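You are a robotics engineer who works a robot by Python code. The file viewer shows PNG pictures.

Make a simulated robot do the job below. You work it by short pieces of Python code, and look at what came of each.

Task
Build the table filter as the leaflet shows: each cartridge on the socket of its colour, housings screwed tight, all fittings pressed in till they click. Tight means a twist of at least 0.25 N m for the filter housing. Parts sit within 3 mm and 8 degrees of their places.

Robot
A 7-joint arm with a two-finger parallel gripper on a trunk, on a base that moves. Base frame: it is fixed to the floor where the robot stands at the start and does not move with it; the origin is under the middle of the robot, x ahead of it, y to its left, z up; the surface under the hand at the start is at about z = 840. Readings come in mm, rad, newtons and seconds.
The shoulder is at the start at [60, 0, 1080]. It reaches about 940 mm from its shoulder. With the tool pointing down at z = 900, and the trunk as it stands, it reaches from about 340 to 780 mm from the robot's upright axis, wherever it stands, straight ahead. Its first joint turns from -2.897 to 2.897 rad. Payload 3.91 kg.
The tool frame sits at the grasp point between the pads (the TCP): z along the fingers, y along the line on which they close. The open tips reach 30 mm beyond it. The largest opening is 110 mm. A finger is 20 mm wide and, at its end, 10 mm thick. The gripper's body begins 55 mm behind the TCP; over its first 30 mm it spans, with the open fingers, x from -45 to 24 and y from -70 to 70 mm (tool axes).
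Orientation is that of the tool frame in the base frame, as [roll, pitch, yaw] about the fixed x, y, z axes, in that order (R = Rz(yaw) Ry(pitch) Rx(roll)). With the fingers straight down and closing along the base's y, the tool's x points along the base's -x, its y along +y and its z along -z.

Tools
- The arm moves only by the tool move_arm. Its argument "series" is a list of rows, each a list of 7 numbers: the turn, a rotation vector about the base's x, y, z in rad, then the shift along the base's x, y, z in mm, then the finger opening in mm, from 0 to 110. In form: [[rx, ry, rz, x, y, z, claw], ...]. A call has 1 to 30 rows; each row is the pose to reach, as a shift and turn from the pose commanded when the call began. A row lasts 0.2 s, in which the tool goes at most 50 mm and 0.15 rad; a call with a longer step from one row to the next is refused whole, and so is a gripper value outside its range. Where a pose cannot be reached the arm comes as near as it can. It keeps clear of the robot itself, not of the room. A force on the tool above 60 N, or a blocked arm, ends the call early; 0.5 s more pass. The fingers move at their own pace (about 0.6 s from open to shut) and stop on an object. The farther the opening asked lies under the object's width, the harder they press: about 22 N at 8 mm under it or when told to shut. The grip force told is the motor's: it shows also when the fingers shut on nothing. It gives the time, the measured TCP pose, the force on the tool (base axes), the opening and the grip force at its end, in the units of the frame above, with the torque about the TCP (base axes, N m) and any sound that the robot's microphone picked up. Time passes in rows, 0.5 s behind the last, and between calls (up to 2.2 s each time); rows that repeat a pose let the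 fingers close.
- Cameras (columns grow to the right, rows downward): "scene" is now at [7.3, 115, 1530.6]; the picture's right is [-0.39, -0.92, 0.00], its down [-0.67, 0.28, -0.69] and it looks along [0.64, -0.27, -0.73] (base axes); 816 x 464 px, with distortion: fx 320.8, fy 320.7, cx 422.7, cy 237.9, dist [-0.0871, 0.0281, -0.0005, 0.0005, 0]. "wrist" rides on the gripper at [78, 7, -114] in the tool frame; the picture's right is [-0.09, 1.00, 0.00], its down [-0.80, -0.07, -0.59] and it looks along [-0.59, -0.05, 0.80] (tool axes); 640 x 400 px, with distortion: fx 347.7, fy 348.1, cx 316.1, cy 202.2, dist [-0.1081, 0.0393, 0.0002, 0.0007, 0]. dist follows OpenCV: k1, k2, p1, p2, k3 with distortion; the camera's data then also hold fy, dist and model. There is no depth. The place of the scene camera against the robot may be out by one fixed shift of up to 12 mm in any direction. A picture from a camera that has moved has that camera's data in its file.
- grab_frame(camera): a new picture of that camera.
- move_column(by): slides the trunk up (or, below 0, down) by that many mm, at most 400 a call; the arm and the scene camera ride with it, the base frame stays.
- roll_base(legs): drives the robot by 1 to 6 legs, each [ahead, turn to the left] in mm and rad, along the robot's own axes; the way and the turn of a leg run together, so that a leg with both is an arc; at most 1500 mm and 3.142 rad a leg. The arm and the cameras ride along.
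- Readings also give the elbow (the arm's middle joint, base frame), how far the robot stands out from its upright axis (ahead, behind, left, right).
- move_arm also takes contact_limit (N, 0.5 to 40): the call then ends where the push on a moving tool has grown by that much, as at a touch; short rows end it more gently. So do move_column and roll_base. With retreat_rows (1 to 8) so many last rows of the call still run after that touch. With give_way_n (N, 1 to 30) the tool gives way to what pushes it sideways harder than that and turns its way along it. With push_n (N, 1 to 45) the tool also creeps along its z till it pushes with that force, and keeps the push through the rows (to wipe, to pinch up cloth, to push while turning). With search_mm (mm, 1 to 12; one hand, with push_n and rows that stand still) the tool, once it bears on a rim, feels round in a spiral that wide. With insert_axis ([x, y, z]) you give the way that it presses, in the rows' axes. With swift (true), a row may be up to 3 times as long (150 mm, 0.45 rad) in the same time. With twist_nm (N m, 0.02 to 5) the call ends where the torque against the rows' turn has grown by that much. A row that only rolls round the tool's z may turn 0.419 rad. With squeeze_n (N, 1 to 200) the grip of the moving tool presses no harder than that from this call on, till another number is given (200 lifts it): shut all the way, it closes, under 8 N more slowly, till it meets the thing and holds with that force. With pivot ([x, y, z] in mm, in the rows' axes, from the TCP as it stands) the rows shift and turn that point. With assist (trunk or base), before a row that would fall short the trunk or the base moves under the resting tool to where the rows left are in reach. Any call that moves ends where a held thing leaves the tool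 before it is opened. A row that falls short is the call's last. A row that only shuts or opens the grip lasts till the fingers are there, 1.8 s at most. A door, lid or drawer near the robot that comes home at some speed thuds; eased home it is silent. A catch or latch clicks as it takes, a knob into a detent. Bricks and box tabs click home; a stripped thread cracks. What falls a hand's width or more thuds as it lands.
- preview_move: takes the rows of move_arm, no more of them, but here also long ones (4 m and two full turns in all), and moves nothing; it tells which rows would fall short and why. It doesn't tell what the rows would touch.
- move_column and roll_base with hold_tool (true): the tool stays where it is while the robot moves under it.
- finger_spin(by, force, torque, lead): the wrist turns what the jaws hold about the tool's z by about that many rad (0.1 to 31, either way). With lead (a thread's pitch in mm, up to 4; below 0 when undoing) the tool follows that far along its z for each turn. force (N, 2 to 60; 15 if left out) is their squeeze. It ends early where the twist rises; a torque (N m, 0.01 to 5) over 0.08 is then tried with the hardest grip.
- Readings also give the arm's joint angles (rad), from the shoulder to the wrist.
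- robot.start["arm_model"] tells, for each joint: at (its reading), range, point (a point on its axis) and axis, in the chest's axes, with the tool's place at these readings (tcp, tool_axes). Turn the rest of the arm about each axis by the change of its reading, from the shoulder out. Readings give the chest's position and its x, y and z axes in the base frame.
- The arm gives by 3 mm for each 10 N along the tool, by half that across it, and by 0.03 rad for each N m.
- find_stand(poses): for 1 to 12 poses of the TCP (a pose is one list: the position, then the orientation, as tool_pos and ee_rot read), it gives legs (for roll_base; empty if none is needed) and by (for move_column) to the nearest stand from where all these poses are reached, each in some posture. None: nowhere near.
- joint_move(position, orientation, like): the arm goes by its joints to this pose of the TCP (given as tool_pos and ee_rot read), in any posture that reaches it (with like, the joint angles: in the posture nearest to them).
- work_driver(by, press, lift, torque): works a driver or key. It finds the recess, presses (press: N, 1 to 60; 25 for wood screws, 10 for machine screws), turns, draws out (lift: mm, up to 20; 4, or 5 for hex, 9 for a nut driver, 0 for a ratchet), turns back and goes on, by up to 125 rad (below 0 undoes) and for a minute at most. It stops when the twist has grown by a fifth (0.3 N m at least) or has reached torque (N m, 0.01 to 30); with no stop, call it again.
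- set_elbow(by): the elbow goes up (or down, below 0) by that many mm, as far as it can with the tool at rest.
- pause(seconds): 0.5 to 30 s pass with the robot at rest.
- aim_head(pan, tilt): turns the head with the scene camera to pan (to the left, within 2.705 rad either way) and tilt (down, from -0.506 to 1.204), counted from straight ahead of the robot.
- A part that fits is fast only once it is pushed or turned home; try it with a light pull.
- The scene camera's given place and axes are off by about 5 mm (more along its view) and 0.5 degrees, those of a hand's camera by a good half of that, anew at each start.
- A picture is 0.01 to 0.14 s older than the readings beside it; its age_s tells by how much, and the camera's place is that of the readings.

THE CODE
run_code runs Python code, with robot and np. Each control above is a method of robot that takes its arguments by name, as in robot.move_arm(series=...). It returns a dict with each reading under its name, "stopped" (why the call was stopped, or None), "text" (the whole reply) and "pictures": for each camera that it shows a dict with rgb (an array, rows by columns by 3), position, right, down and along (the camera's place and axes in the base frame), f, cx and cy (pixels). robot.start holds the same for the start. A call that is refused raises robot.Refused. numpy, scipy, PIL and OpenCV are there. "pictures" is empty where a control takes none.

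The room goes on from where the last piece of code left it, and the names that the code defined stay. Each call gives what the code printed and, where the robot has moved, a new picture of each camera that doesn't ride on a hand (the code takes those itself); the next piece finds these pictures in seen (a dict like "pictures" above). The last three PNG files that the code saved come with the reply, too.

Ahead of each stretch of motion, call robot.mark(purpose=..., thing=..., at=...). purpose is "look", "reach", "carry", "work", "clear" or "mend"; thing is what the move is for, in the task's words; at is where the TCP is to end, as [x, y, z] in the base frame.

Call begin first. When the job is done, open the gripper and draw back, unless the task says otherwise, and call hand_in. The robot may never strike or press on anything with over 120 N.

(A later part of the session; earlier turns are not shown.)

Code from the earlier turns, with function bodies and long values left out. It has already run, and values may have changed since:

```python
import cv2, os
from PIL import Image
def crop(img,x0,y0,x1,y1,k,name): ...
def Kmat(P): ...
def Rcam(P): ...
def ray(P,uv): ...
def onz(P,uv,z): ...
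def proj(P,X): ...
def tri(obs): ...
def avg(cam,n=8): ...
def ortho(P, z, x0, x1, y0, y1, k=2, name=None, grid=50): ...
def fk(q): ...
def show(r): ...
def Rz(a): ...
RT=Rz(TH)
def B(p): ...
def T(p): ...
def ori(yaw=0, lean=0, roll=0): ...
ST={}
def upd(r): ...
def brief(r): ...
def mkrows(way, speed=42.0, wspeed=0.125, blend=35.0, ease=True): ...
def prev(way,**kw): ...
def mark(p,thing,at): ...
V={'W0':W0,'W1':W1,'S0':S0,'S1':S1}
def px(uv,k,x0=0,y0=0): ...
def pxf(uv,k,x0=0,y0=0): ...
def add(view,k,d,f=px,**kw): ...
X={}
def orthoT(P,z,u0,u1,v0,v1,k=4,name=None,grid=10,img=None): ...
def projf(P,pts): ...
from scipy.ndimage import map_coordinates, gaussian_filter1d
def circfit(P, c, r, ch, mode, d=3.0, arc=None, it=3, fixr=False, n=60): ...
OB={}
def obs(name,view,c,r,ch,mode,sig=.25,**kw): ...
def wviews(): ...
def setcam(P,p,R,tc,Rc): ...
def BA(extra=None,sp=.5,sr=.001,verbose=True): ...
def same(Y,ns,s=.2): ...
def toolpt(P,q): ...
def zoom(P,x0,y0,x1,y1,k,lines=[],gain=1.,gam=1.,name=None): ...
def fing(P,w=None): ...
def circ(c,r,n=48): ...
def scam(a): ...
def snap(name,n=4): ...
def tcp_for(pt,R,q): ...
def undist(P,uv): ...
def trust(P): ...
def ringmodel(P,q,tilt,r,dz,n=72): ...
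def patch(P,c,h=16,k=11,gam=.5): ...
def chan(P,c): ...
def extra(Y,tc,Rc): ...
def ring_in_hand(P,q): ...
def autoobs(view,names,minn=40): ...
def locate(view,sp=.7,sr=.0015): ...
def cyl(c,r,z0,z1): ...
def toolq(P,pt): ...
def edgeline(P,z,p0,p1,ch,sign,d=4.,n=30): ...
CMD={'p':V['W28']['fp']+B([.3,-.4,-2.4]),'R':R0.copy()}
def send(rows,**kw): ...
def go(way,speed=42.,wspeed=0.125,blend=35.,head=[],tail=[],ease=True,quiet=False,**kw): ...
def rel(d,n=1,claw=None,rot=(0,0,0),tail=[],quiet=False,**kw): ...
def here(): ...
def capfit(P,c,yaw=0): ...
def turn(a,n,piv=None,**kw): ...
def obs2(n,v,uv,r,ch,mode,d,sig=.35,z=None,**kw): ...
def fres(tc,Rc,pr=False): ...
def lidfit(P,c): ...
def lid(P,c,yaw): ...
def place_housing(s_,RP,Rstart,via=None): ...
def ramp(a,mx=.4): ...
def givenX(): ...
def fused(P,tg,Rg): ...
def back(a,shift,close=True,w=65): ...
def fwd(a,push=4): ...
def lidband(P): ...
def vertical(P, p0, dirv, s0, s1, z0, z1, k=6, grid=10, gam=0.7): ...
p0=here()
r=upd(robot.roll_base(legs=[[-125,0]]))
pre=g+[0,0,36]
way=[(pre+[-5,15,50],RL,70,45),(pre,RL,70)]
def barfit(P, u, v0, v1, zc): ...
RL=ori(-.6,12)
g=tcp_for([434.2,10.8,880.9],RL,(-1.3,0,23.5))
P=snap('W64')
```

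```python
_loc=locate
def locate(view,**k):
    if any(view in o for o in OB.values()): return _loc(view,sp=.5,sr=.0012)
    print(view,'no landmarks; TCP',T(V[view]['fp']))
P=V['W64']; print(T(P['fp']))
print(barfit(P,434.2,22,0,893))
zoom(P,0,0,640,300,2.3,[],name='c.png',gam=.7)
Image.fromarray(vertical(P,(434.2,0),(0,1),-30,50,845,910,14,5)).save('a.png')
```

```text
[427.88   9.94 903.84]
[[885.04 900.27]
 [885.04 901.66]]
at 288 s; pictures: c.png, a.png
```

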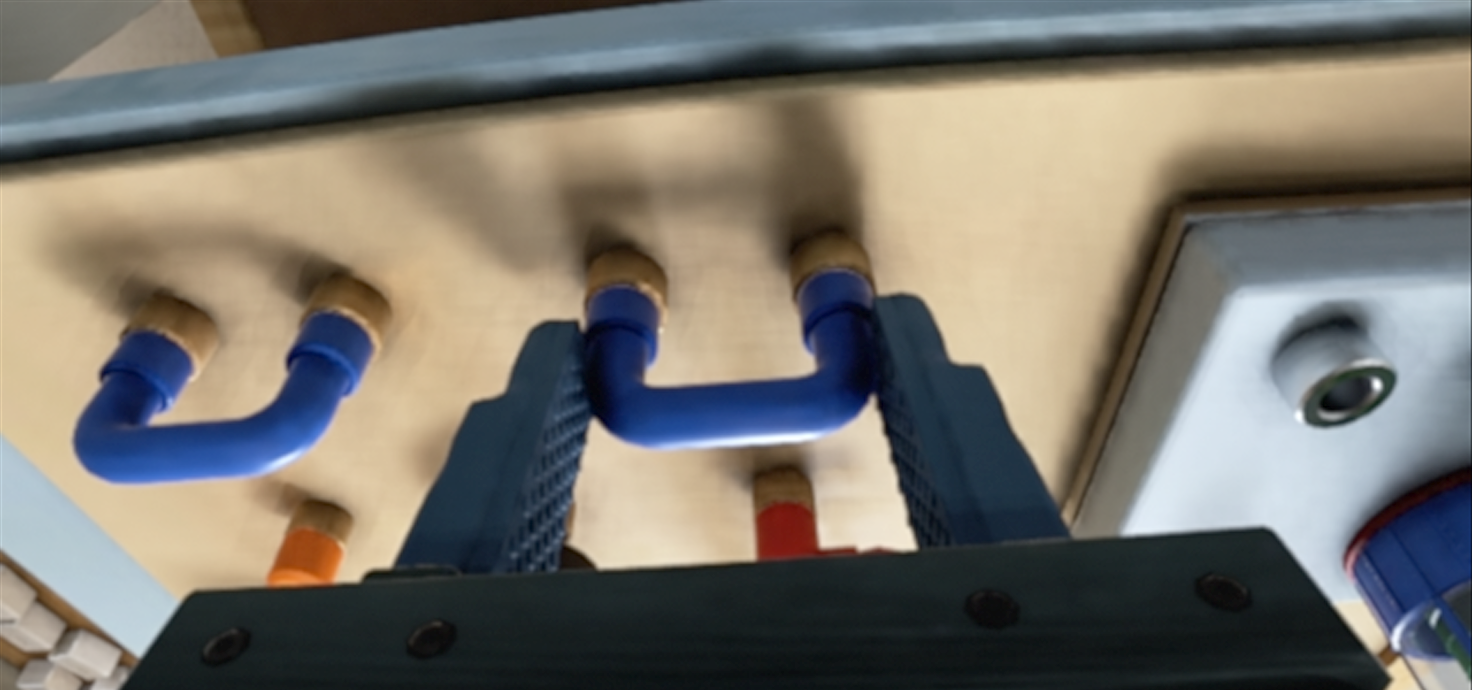

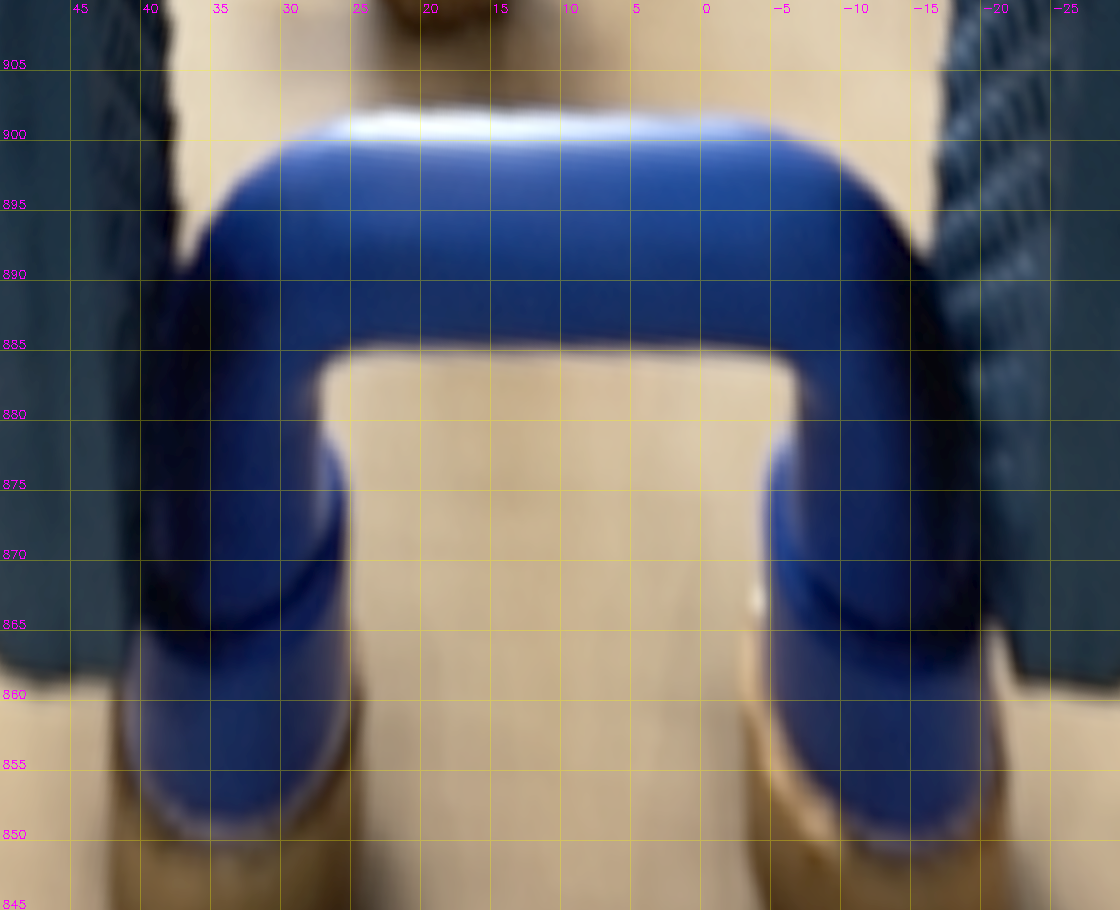

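```python
qU=toolq(V['W64'],[434.4,10.2,860.3]); print(qU)
RL2=ori(-.4,12)
mid=(X['pB1']+X['pB2'])/2
p0=here(); tgt=tcp_for([mid[0],mid[1],911],RL2,qU)
way=[(p0+[0,0,22],RL,0,4),(p0+[0,0,82],RL,0,40),(tgt+[-3,0,32],RL2,0,25),(tgt,RL2,0)]
prev(way,speed=38)
mark('carry','blue U-tube',tgt-[0,0,18])
go(way,speed=38)
P=snap('W65'); print(ST['r']['joint angles']); autoobs('W65',['pR','pB1','pB2','pB3','pB4','pK'],50); locate('W65')
cb=T(toolpt(P,qU)[0]); print('collar bottom',cb,mid,'err',T(P['fp'])-here())
zoom(P,0,0,640,300,2.3,[circ(X[n],5) for n in ('pK','pR','pB1','pB2','pB3','pB4')],name='c.png',gam=.7)
Image.fromarray(vertical(P,(cb[0],0),(0,1),299,379,880,950,14,5)).save('a.png')
```

```text
[ 2.52  0.28 43.95]
14 every row is in reach
t=291.6 uvz [440.04 338.91 953.8 ] rpy [  0.09 -11.8   -0.36] F [-0.25 -0.51  0.3 ] M [-0.02 -0.02  0.02] w 55.3 g 22.0 stop: None ["joints allow a turn about the tool's z of: [3.665, -4.363]"]
   cmd [439.15 338.85 954.51]
[-0.517, 0.358, -0.112, 2.189, -0.101, 0.408, 0.483]
pR [-0.38  0.09] r=5.12 sg=0.12 n=60 
pB1 [-1.15 -0.24] r=4.99 sg=0.46 n=60 REJ
pB2 [-0.73  0.37] r=5.09 sg=0.18 n=60 
pB3 [-0.8   0.47] r=5.24 sg=0.15 n=60 
pB4 [-1.01  0.88] r=5.03 sg=0.10 n=60 
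pK [-0.64  0.03] r=4.63 sg=0.25 n=60 
W65 shift [ 0.37 -0.22  0.43] rot [-0.91  0.19  0.88] res [-0.37  0.82  0.34  0.1  -0.03  0.15 -0.15 -0.06  0.04 -0.52] TCP [440.45 338.75 954.6 ] rpy [ -0.01 -11.87  -0.29]
collar bottom [447.03 338.98 911.07] [445.82 339.09 892.06] err [ 1.31 -0.11  0.08]
at 292 s; pictures: scene, c.png, a.png
```

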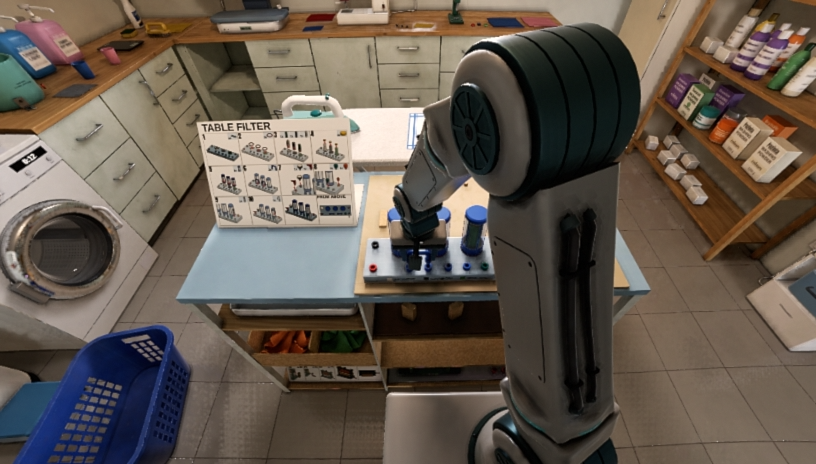

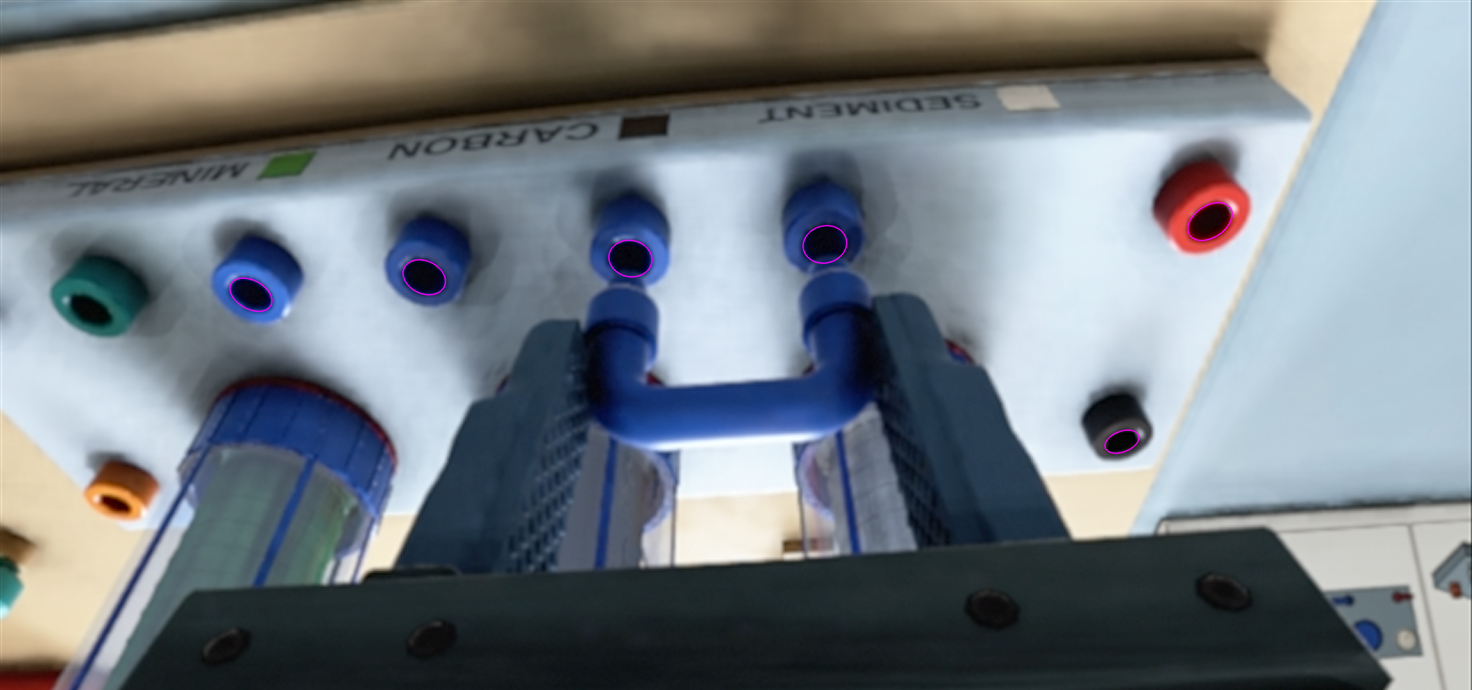

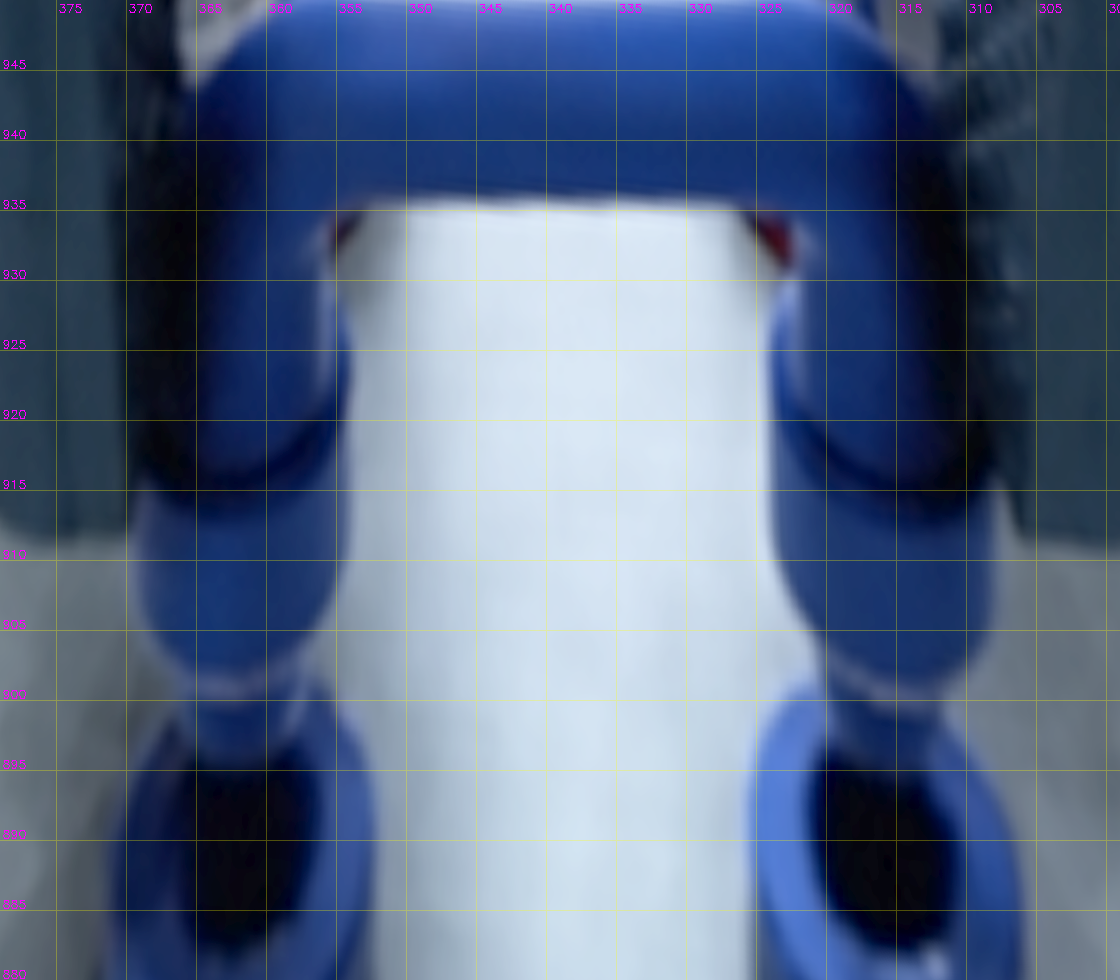

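```python
p0=here(); d=np.array([-.5,.1,0])
mark('work','blue U-tube',p0+d+[0,0,-18])
go([(p0+d+[0,0,-4],RL2,0,1),(p0+d+[0,0,-17],RL2,0)],speed=3,contact_limit=6)
P=snap('W66'); autoobs('W66',['pR','pB3','pB4','pT','pK'],50); locate('W66')
cb=T(toolpt(P,qU)[0]); print('collar bottom',cb,mid,'err',T(P['fp'])-here())
zoom(P,230,70,410,210,7,[],name='a.png',gam=.6)
```

```text
t=293.4 uvz [438.62 339.39 937.3 ] rpy [  0.09 -11.92  -0.36] F [2.85 0.94 0.7 ] M [ 0.03 -0.07 -0.07] w 55.3 g 22.2 stop: None ["joints allow a turn about the tool's z of: [3.665, -4.538]"]
   cmd [438.65 338.95 937.51]
pR [-0.28  0.47] r=5.14 sg=0.14 n=60 
pB3 [-0.65  0.44] r=5.21 sg=0.16 n=60 
pB4 [-0.8  0.8] r=5.04 sg=0.16 n=60 
pT [ 1.16 -0.26] r=6.36 sg=0.85 n=60 REJ
pK [-0.58  0.34] r=4.74 sg=0.21 n=60 
W66 shift [ 0.42 -0.38  0.15] rot [-0.89  0.08  0.48] res [-0.41  0.61  0.58  0.1  -0.18  0.32 -0.24 -0.63] TCP [439.27 338.57 937.56] rpy [  0.   -11.97  -0.31]
collar bottom [445.91 338.81 894.05] [445.82 339.09 892.06] err [ 0.62 -0.38  0.05]
at 293 s; pictures: scene, a.png
```

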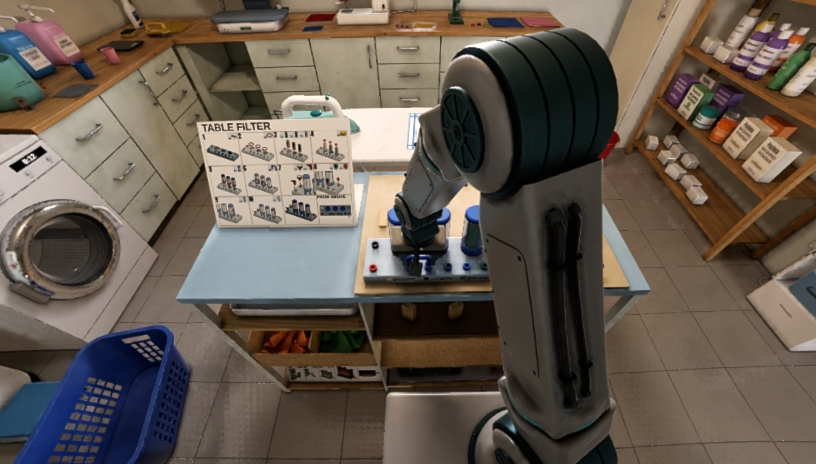

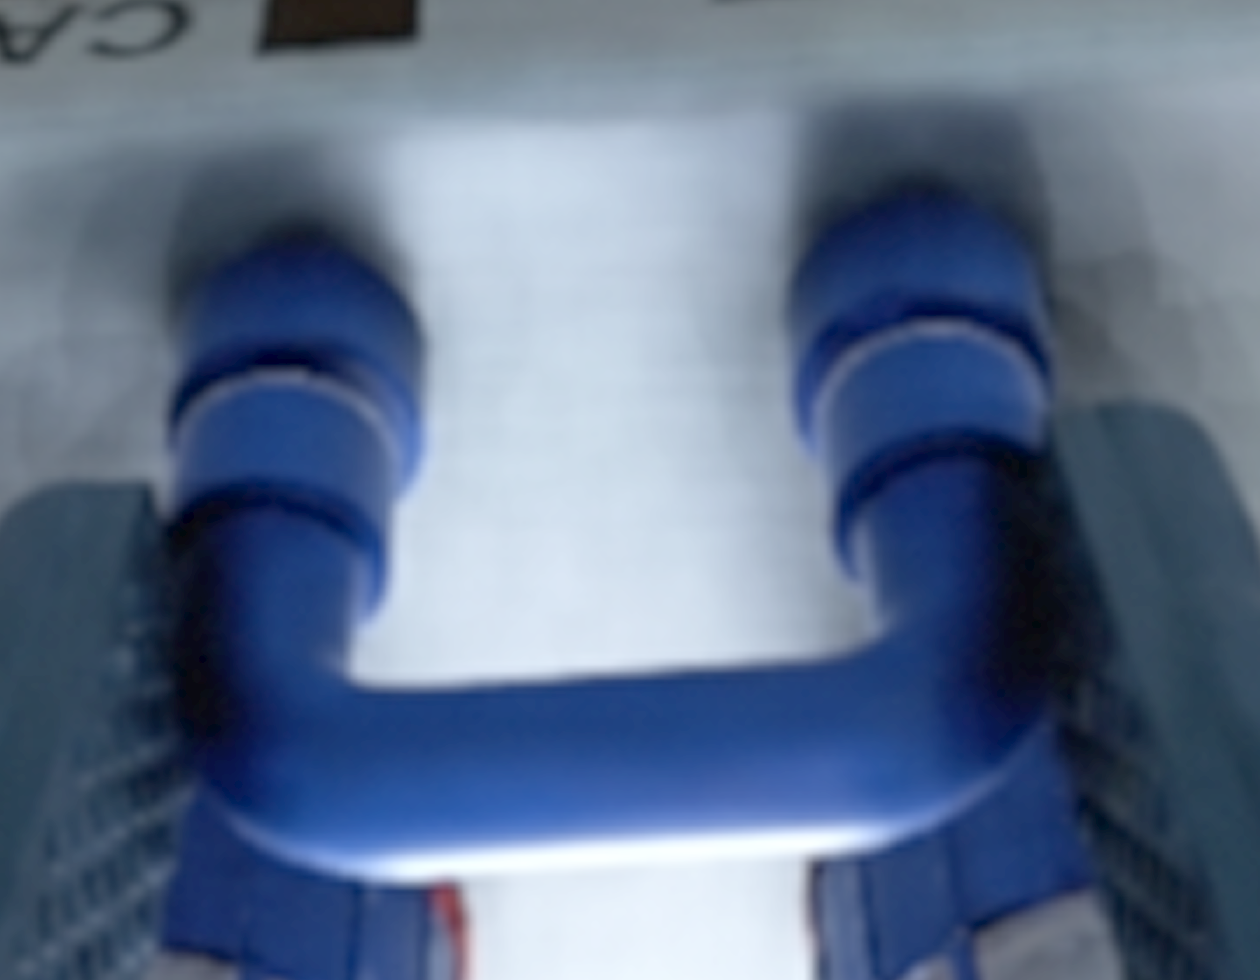

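```python
r=rel([.7,0,-9],5,tail=[0])
P=snap('W67'); autoobs('W67',['pR','pB3','pB4','pK'],50); locate('W67')
cb=T(toolpt(P,qU)[0]); print('collar bottom',cb)
zoom(P,230,70,410,210,7,[],name='a.png',gam=.6)
```

```text
t=294.7 uvz [439.82 339.57 934.2 ] rpy [ -0.03 -12.03  -0.47] F [-0.48 -2.69 13.8 ] M [-0.03 -0.08  0.06] w 55.3 g 22.3 stop: None ["joints allow a turn about the tool's z of: [3.665, -4.538]", 'heard: snap']
   cmd [439.35 338.95 928.51]
pR [0.44 1.06] r=5.18 sg=0.15 n=60 
pB3 [0.22 0.02] r=5.32 sg=0.25 n=60 
pB4 [-0.09  0.17] r=5.03 sg=0.12 n=60 
pK [0.35 0.78] r=4.62 sg=0.24 n=60 
W67 shift [ 0.21 -0.41 -0.52] rot [-0.7  -0.02  0.32] res [-0.16  0.76  0.53 -0.55 -0.01  0.58 -0.63 -0.74] TCP [439.97 338.95 934.03] rpy [ -0.06 -12.08  -0.35]
collar bottom [446.71 339.14 890.53]
at 295 s; pictures: scene, a.png
```

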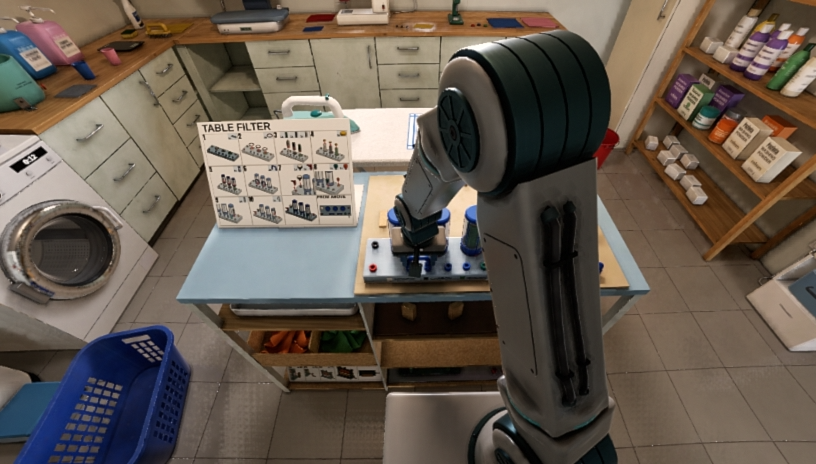

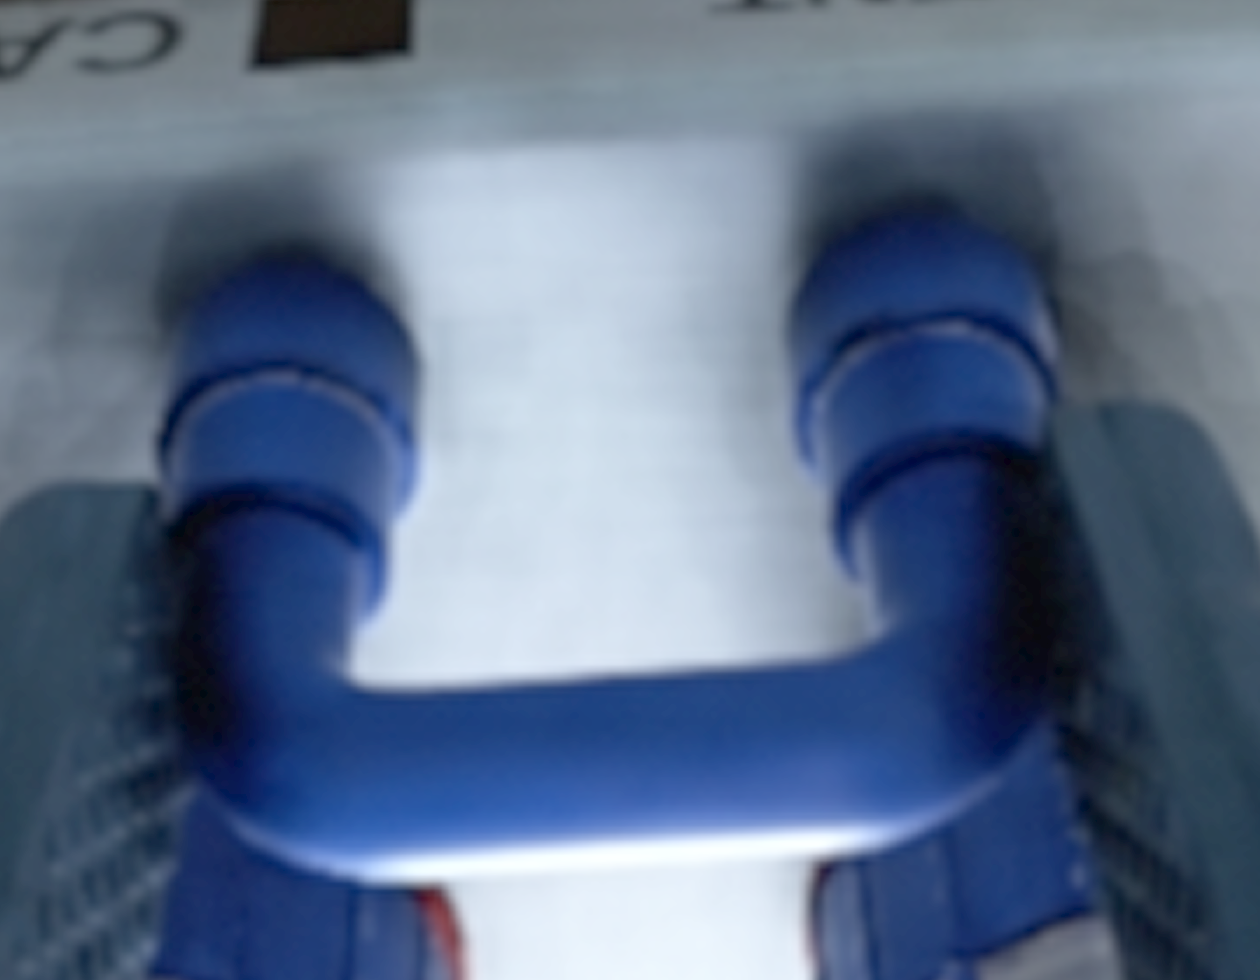

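```python
def pull(up,thing):
    mark('work',thing,T(ST['p'])); r=rel([0,0,up],3,tail=[0]); return T(r['wrist_force'])[2]
fz=pull(8.2,'blue U-tube')
if fz<-3:
    RL=ori(-.5,12)
    p0=here()
    g=tcp_for([433.6,-97.5,880.9],RL,(-1.3,0,23.5)); pre=g+[0,0,36]
    mark('clear','blue U-tube',p0+[-4,0,50])
    way=[(p0+[-6,0,48],RL,68,22),(pre+[0,10,45],RL,68,35),(pre,RL,68)]
    mark('reach','blue U-tube',g)
    go(way,head=[68])
    P=snap('W68'); print(T(P['fp']),barfit(P,433.6,-86,-109,893))
    zoom(P,0,0,640,300,2.3,[],name='c.png',gam=.7)
    Image.fromarray(vertical(P,(433.6,0),(0,1),-138,-58,845,910,14,5)).save('a.png')
```

```text
t=295.6 uvz [440.04 339.54 934.3 ] rpy [  0.15 -11.75  -0.41] F [ 0.38  0.13 -5.7 ] M [ 0.1  -0.04  0.  ] w 55.3 g 22.1 stop: None ["joints allow a turn about the tool's z of: [3.665, -4.538]"]
   cmd [439.35 338.95 936.71]
t=299.9 uvz [427.88 -97.58 939.4 ] rpy [  0.15 -11.75  -0.41] F [ 0.38 -0.82  0.9 ] M [ 0.01  0.04 -0.02] w 68.7 g 0.2 stop: None ["joints allow a turn about the tool's z of: [4.712, -3.316]"]
   cmd [427.44 -97.45 939.62]
[427.64 -98.11 939.18] [[883.38 903.37]
 [883.22 903.06]]
at 300 s; pictures: scene, c.png, a.png
```

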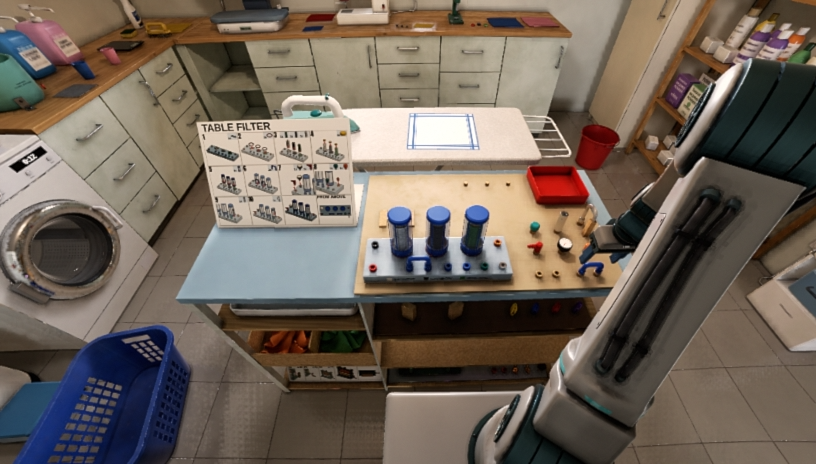

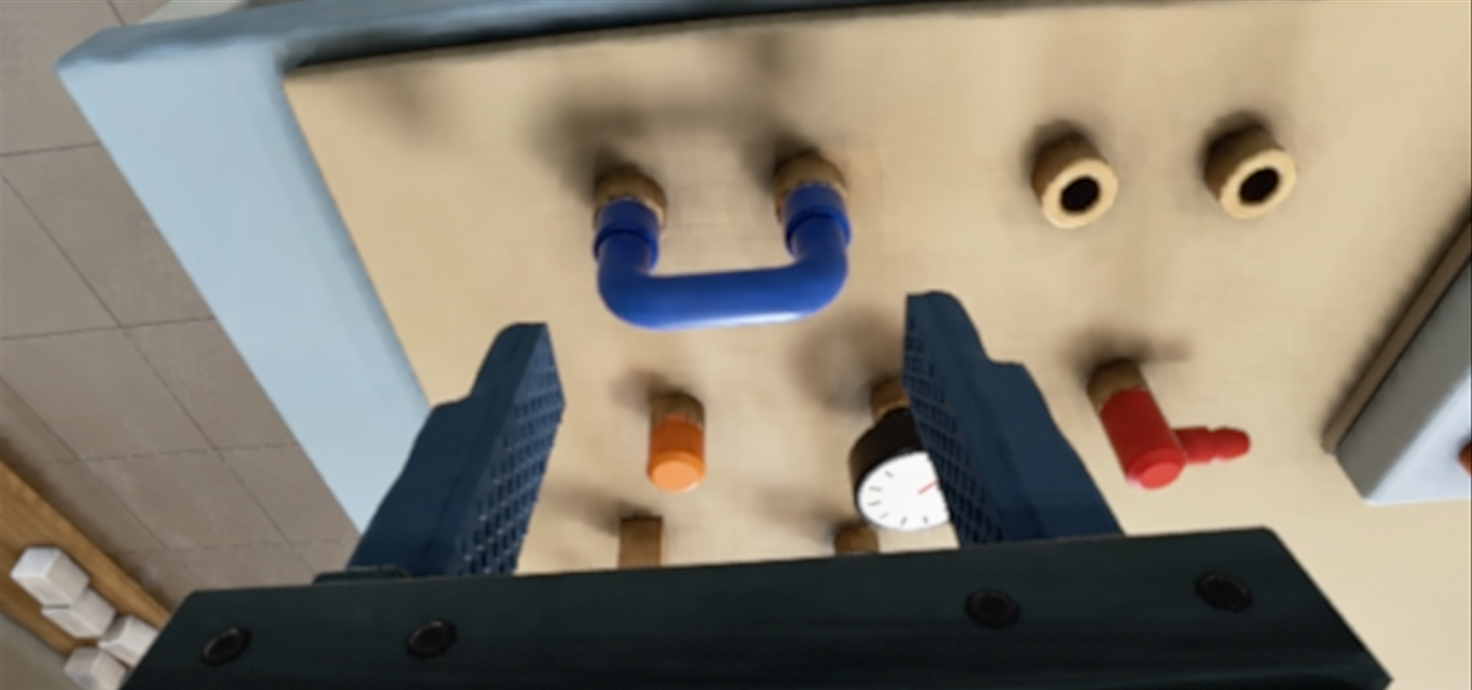

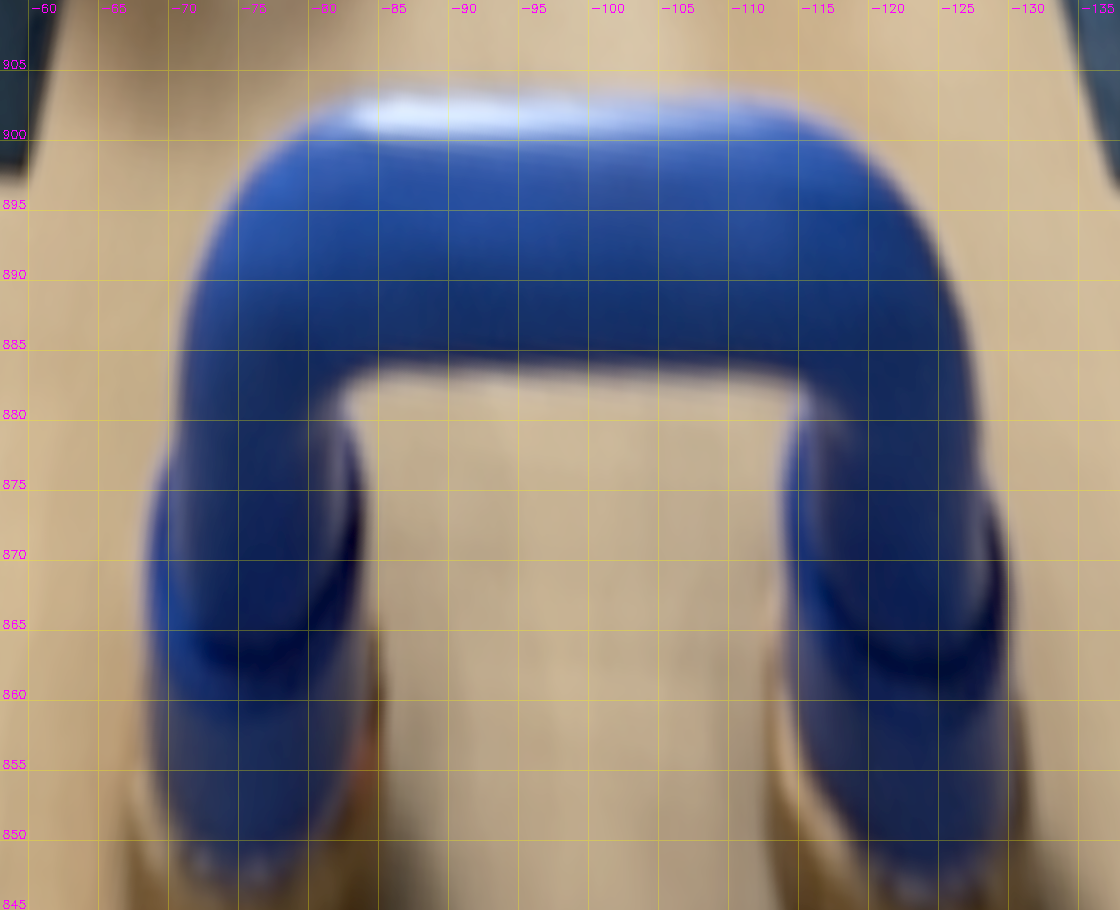

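```python
g=tcp_for([433.7,-98.7,880.9],RL,(-1.3,0,23.5))
go([(g+[0,0,14],RL,68,3),(g,RL,67)],speed=18,tail=[0])
P=snap('W69'); print(T(P['fp']))
def shiftpx(Pa,Pb,box):
    x0,y0,x1,y1=box; f=lambda P:np.clip(chan(P,'blue'),0,None).astype('f')
    a=f(Pa)[y0:y1,x0:x1]; b=f(Pb)[y0-8:y1+8,x0-8:x1+8]
    a=cv2.resize(a,None,fx=4,fy=4,interpolation=cv2.INTER_CUBIC); b=cv2.resize(b,None,fx=4,fy=4,interpolation=cv2.INTER_CUBIC)
    m=cv2.matchTemplate(b,a,cv2.TM_CCOEFF_NORMED); _,mx,_,l=cv2.minMaxLoc(m); return np.array(l)/4-8,mx
sh=shiftpx(V['W64'],P,(262,112,372,200)); print(sh)
zoom(P,230,70,410,210,5,[],name='b.png',gam=.6)
assert 54<ST['w']<57 and np.abs(sh[0]).max()<4
qU2=qU+np.array([-sh[0][1]*.45,0,0])+ (RT.T@P['fR']).T@np.array([0,0,0])
mid=(X['pB3']+X['pB4'])/2
p0=here(); tgt=tcp_for([mid[0]-.1,mid[1],908],RL2,qU2)
way=[(p0+[0,0,22],RL,0,4),(p0+[0,0,80],RL,0,40),(tgt+[-3,0,32],RL2,0,25),(tgt,RL2,0)]
mark('carry','blue U-tube',tgt-[0,0,17])
go(way,speed=38)
P=snap('W70'); autoobs('W70',['pT','pW','pO'],50); locate('W70')
cb=T(toolpt(P,qU2)[0]); print('collar bottom',cb,mid,'err',T(P['fp'])-here())
zoom(P,0,0,640,300,2.3,[circ(X[n],5) for n in ('pT','pW','pO','pB3','pB4')],name='c.png',gam=.7)
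Image.fromarray(vertical(P,(cb[0],0),(0,1),204,284,880,950,14,5)).save('a.png')
```

```text
t=301.9 uvz [428.26 -98.41 903.5 ] rpy [  0.03 -11.75  -0.41] F [-0.32 -1.26  0.2 ] M [0.02 0.02 0.03] w 55.4 g 22.0 stop: None ["joints allow a turn about the tool's z of: [4.712, -3.316]"]
   cmd [427.54 -98.65 903.62]
[427.78 -98.49 903.39]
(array([ 0.  , -0.75]), 0.9942678213119507)
t=305.1 uvz [438.2  243.19 951.3 ] rpy [  0.03 -11.69  -0.41] F [-0.19  0.25  0.3 ] M [-0.02 -0.01 -0.02] w 55.4 g 22.6 stop: None ["joints allow a turn about the tool's z of: [4.014, -4.189]"]
   cmd [438.45 243.9  951.58]
pT [-0.73 -0.11] r=5.28 sg=0.20 n=60 
pW [ 1.57 -0.28] r=6.73 sg=0.65 n=60 REJ
pO [-0.8  0.2] r=4.72 sg=0.13 n=60 
W70 shift [0.46 0.17 0.27] rot [-0.16 -0.18 -0.07] res [-0.48  0.06  0.53  0.31] TCP [439.32 243.62 951.31] rpy [  0.   -11.66  -0.39]
collar bottom [445.41 243.86 907.69] [444.9  244.14 892.09] err [ 0.86 -0.28 -0.28]
at 305 s; pictures: scene, b.png, c.png, a.png
```

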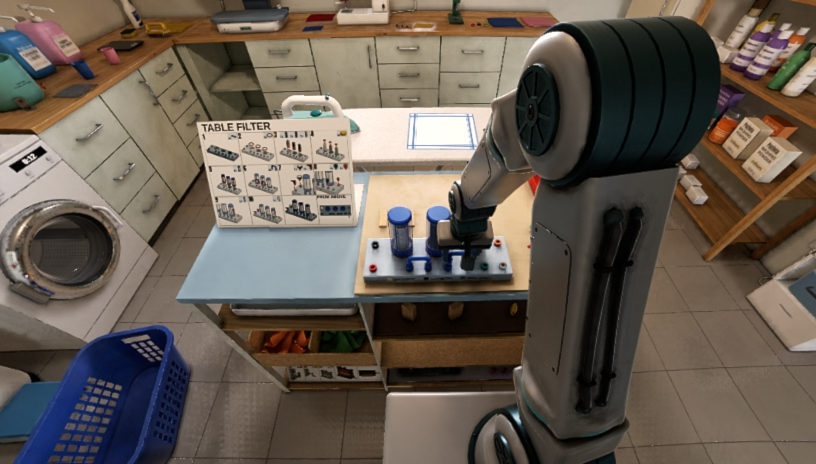

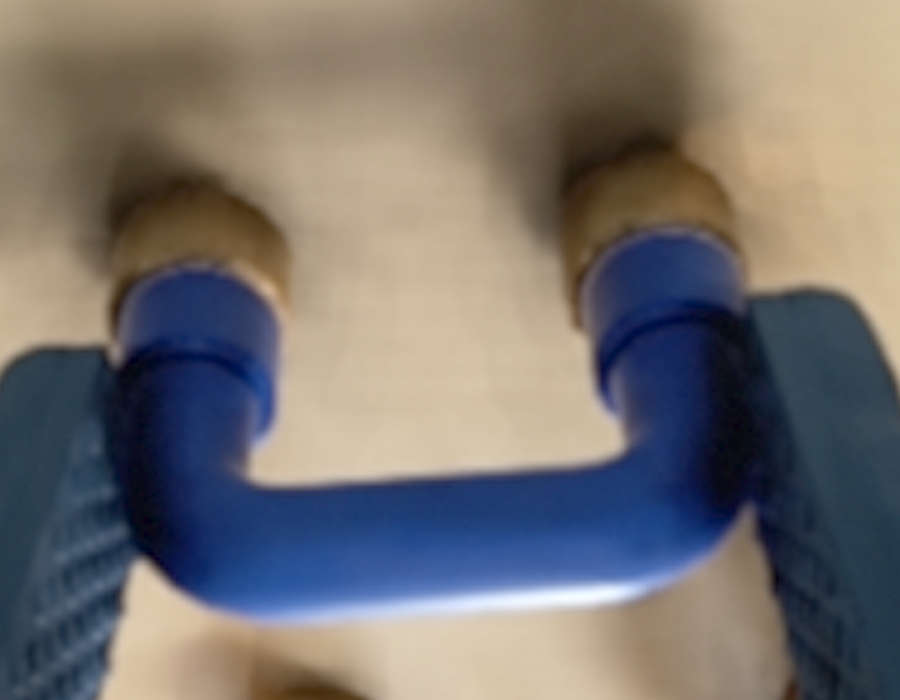

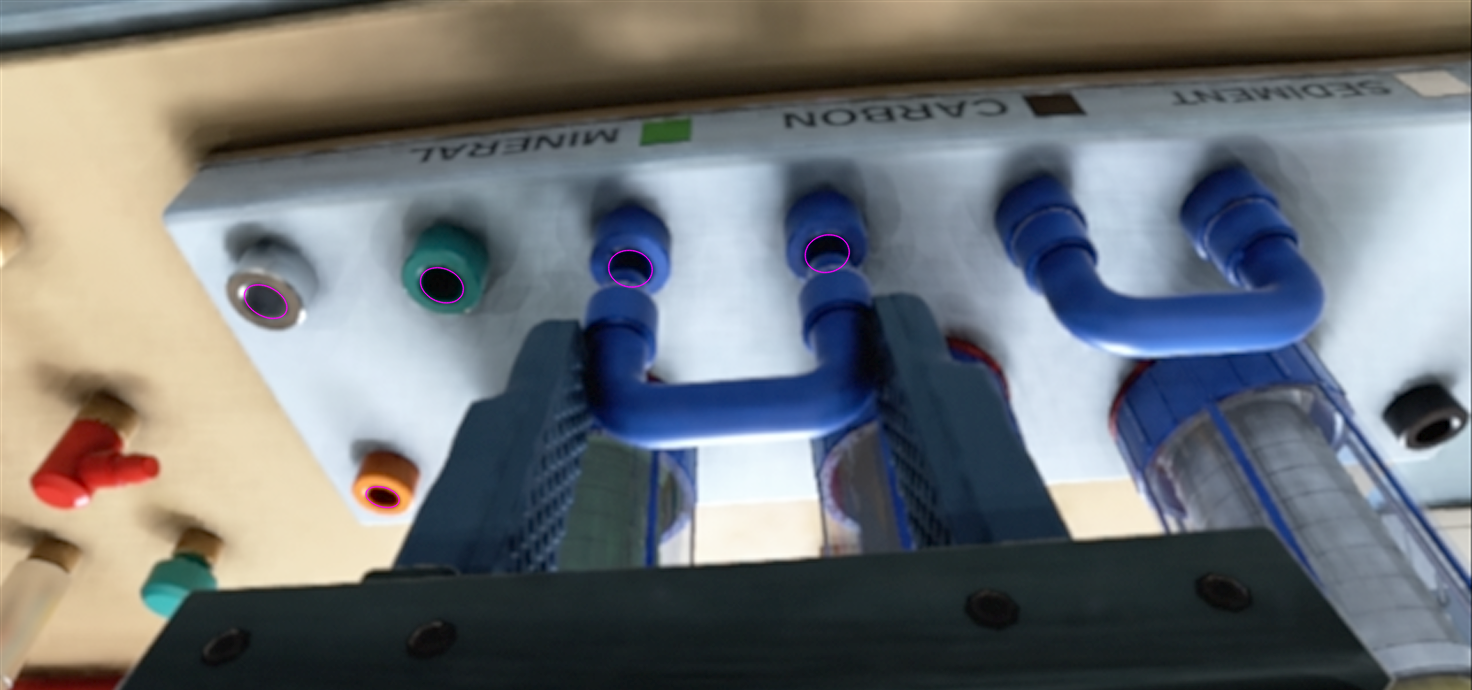

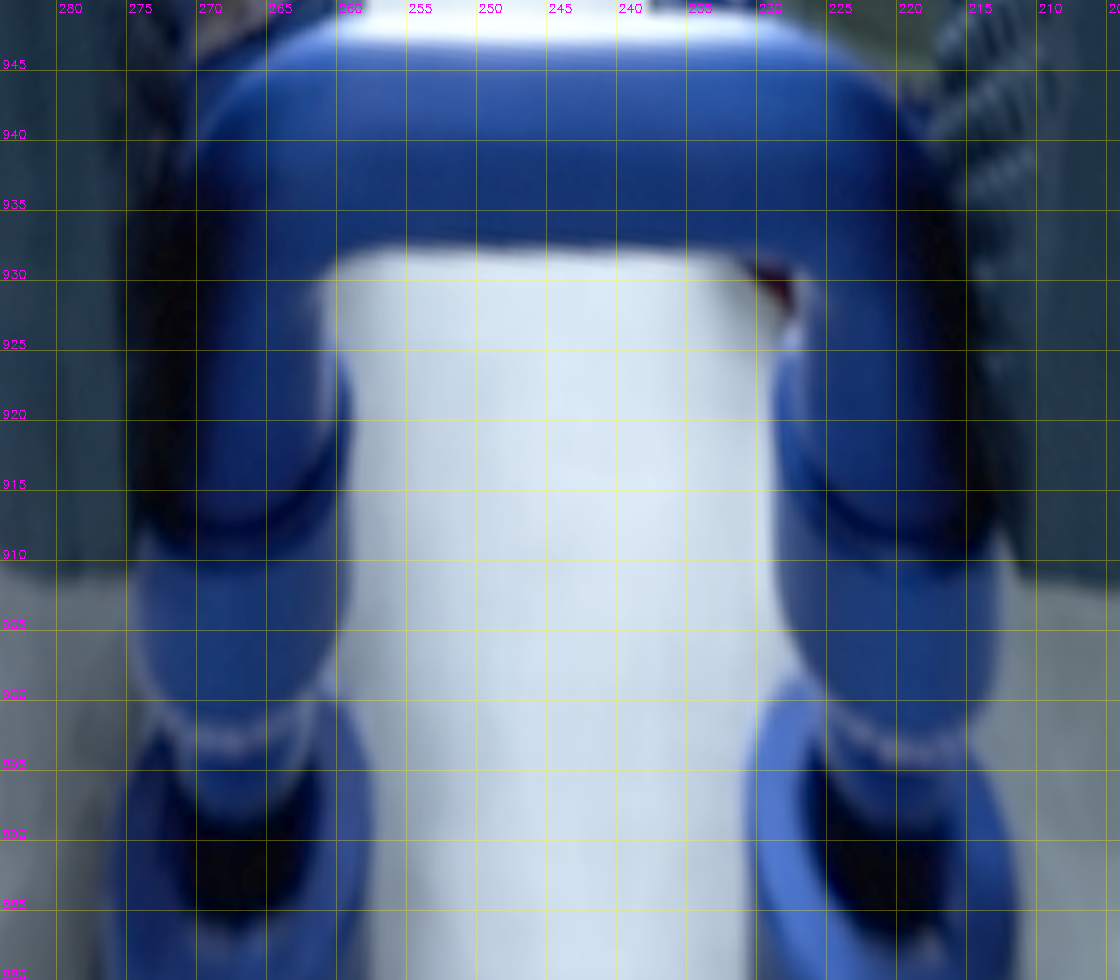

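```python
import inspect
print(here(), CMD)
print(qU2)
```

```text
[438.45 243.9  951.58] {'p': array([492.86,  93.9 , 951.58]), 'R': array([[-0.93,  0.32,  0.2 ],
       [ 0.31,  0.95, -0.07],
       [-0.21, -0.  , -0.98]]), 'lost': True}
[ 2.86  0.28 43.95]
at 305 s; pictures: none, as the robot has not moved
```

```python
P=snap('W71')
zoom(P,0,0,640,400,2,name='w71.png') if False else None
from PIL import Image
Image.fromarray(np.clip(P['rgb'],0,255).astype(np.uint8)).resize((1280,800),Image.LANCZOS).save('w71.png')
```

```text
at 305 s; pictures: w71.png
```

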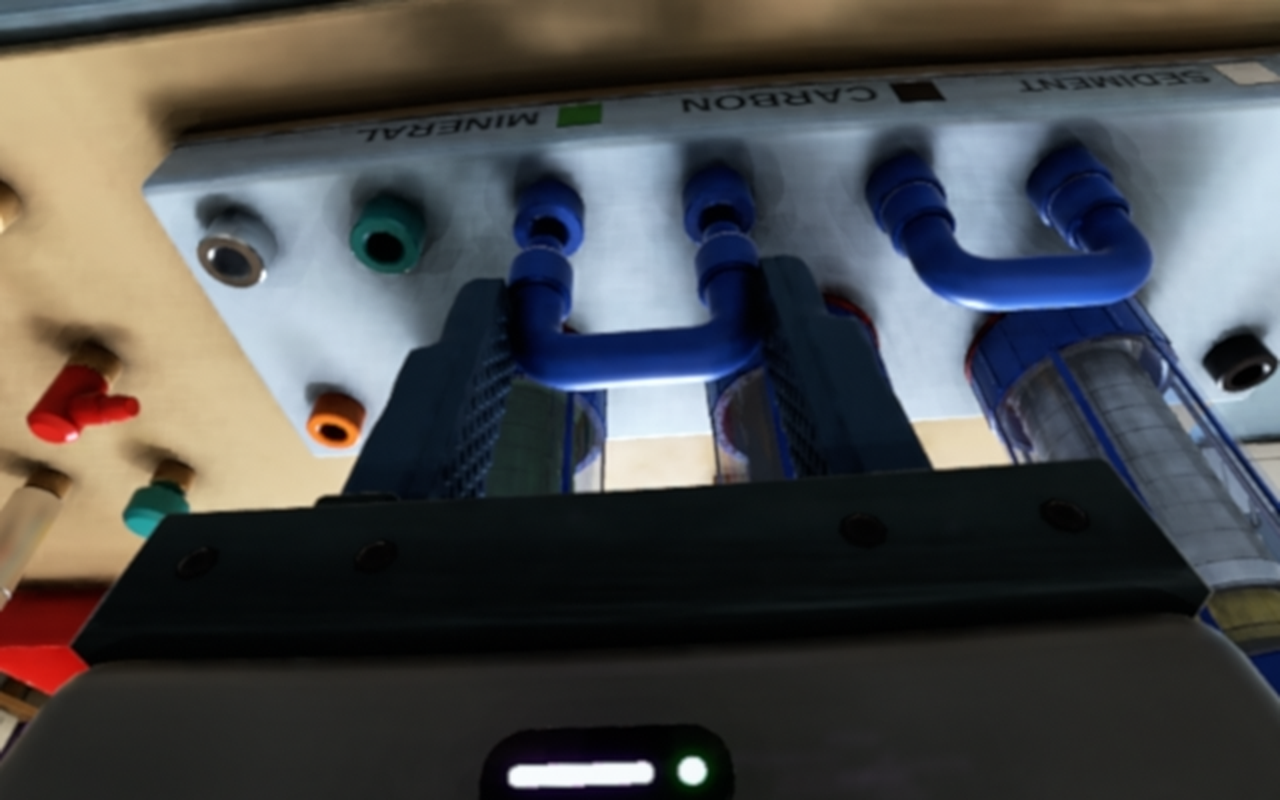

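```python
p=here()+[-.1,.2,-13.6]
mark('carry','blue U-tube 2',p)
r=go([(p,RL2,0)],speed=3,contact_limit=6,tail=[0])
```

```text
t=306.9 uvz [439.85 244.26 937.9 ] rpy [  0.03 -11.75  -0.41] F [-0.41 -0.35 -0.4 ] M [ 0.02 -0.05  0.02] w 55.4 g 22.0 stop: None ["joints allow a turn about the tool's z of: [4.014, -4.189]"]
   cmd [438.35 244.1  937.98]
at 307 s; pictures: scene
```

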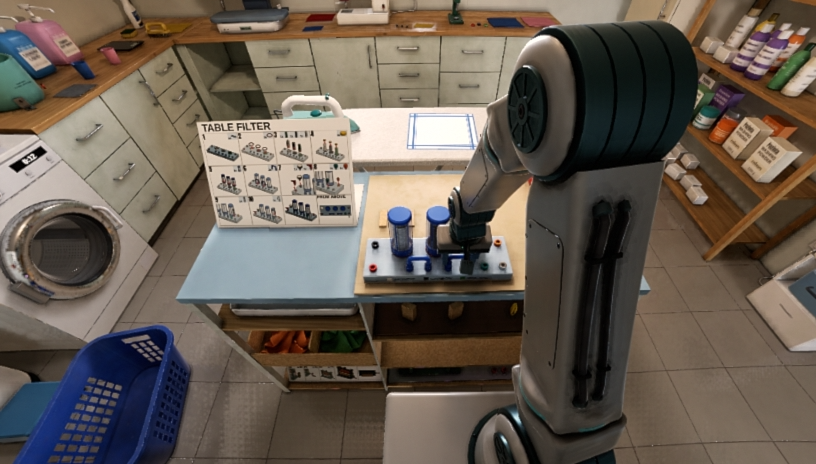

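```python
mark('work','blue U-tube 2',here()+[0,0,-9])
r=rel([0,0,-9],5,tail=[0])
```

```text
t=308.2 uvz [440.16 243.95 933.8 ] rpy [  0.02 -12.09  -0.36] F [ 0.12 -1.01 13.1 ] M [-0.05 -0.07 -0.02] w 55.4 g 22.0 stop: None ["joints allow a turn about the tool's z of: [4.014, -4.189]", 'heard: snap']
   cmd [438.35 244.1  928.98]
at 308 s; pictures: scene
```

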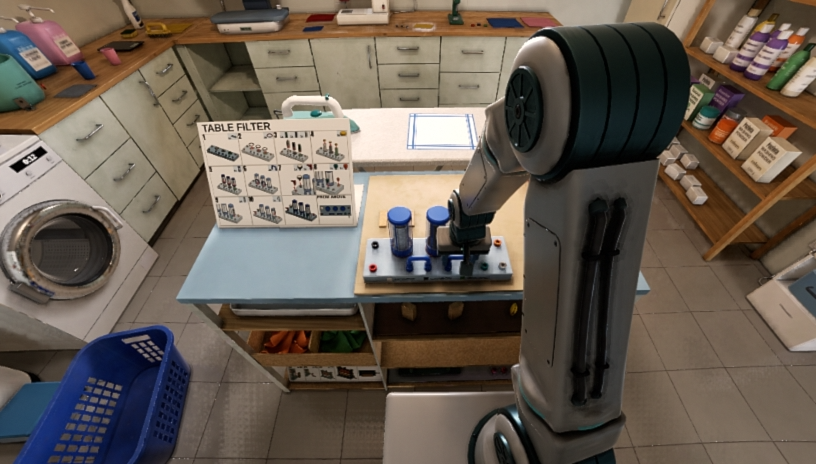

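```python
print(pull(8.2,'blue U-tube 2'))
P=snap('W72')
zoom(P,180,40,620,260,3,name='w72.png',gam=.8);
```

```text
t=309.1 uvz [440.29 243.88 933.9 ] rpy [  0.02 -11.69  -0.36] F [ 3.13 -0.23 -7.1 ] M [-0.   -0.09  0.02] w 55.4 g 21.8 stop: None ["joints allow a turn about the tool's z of: [4.014, -4.189]"]
   cmd [438.35 244.1  937.18]
-7.1
at 309 s; pictures: scene, w72.png
```

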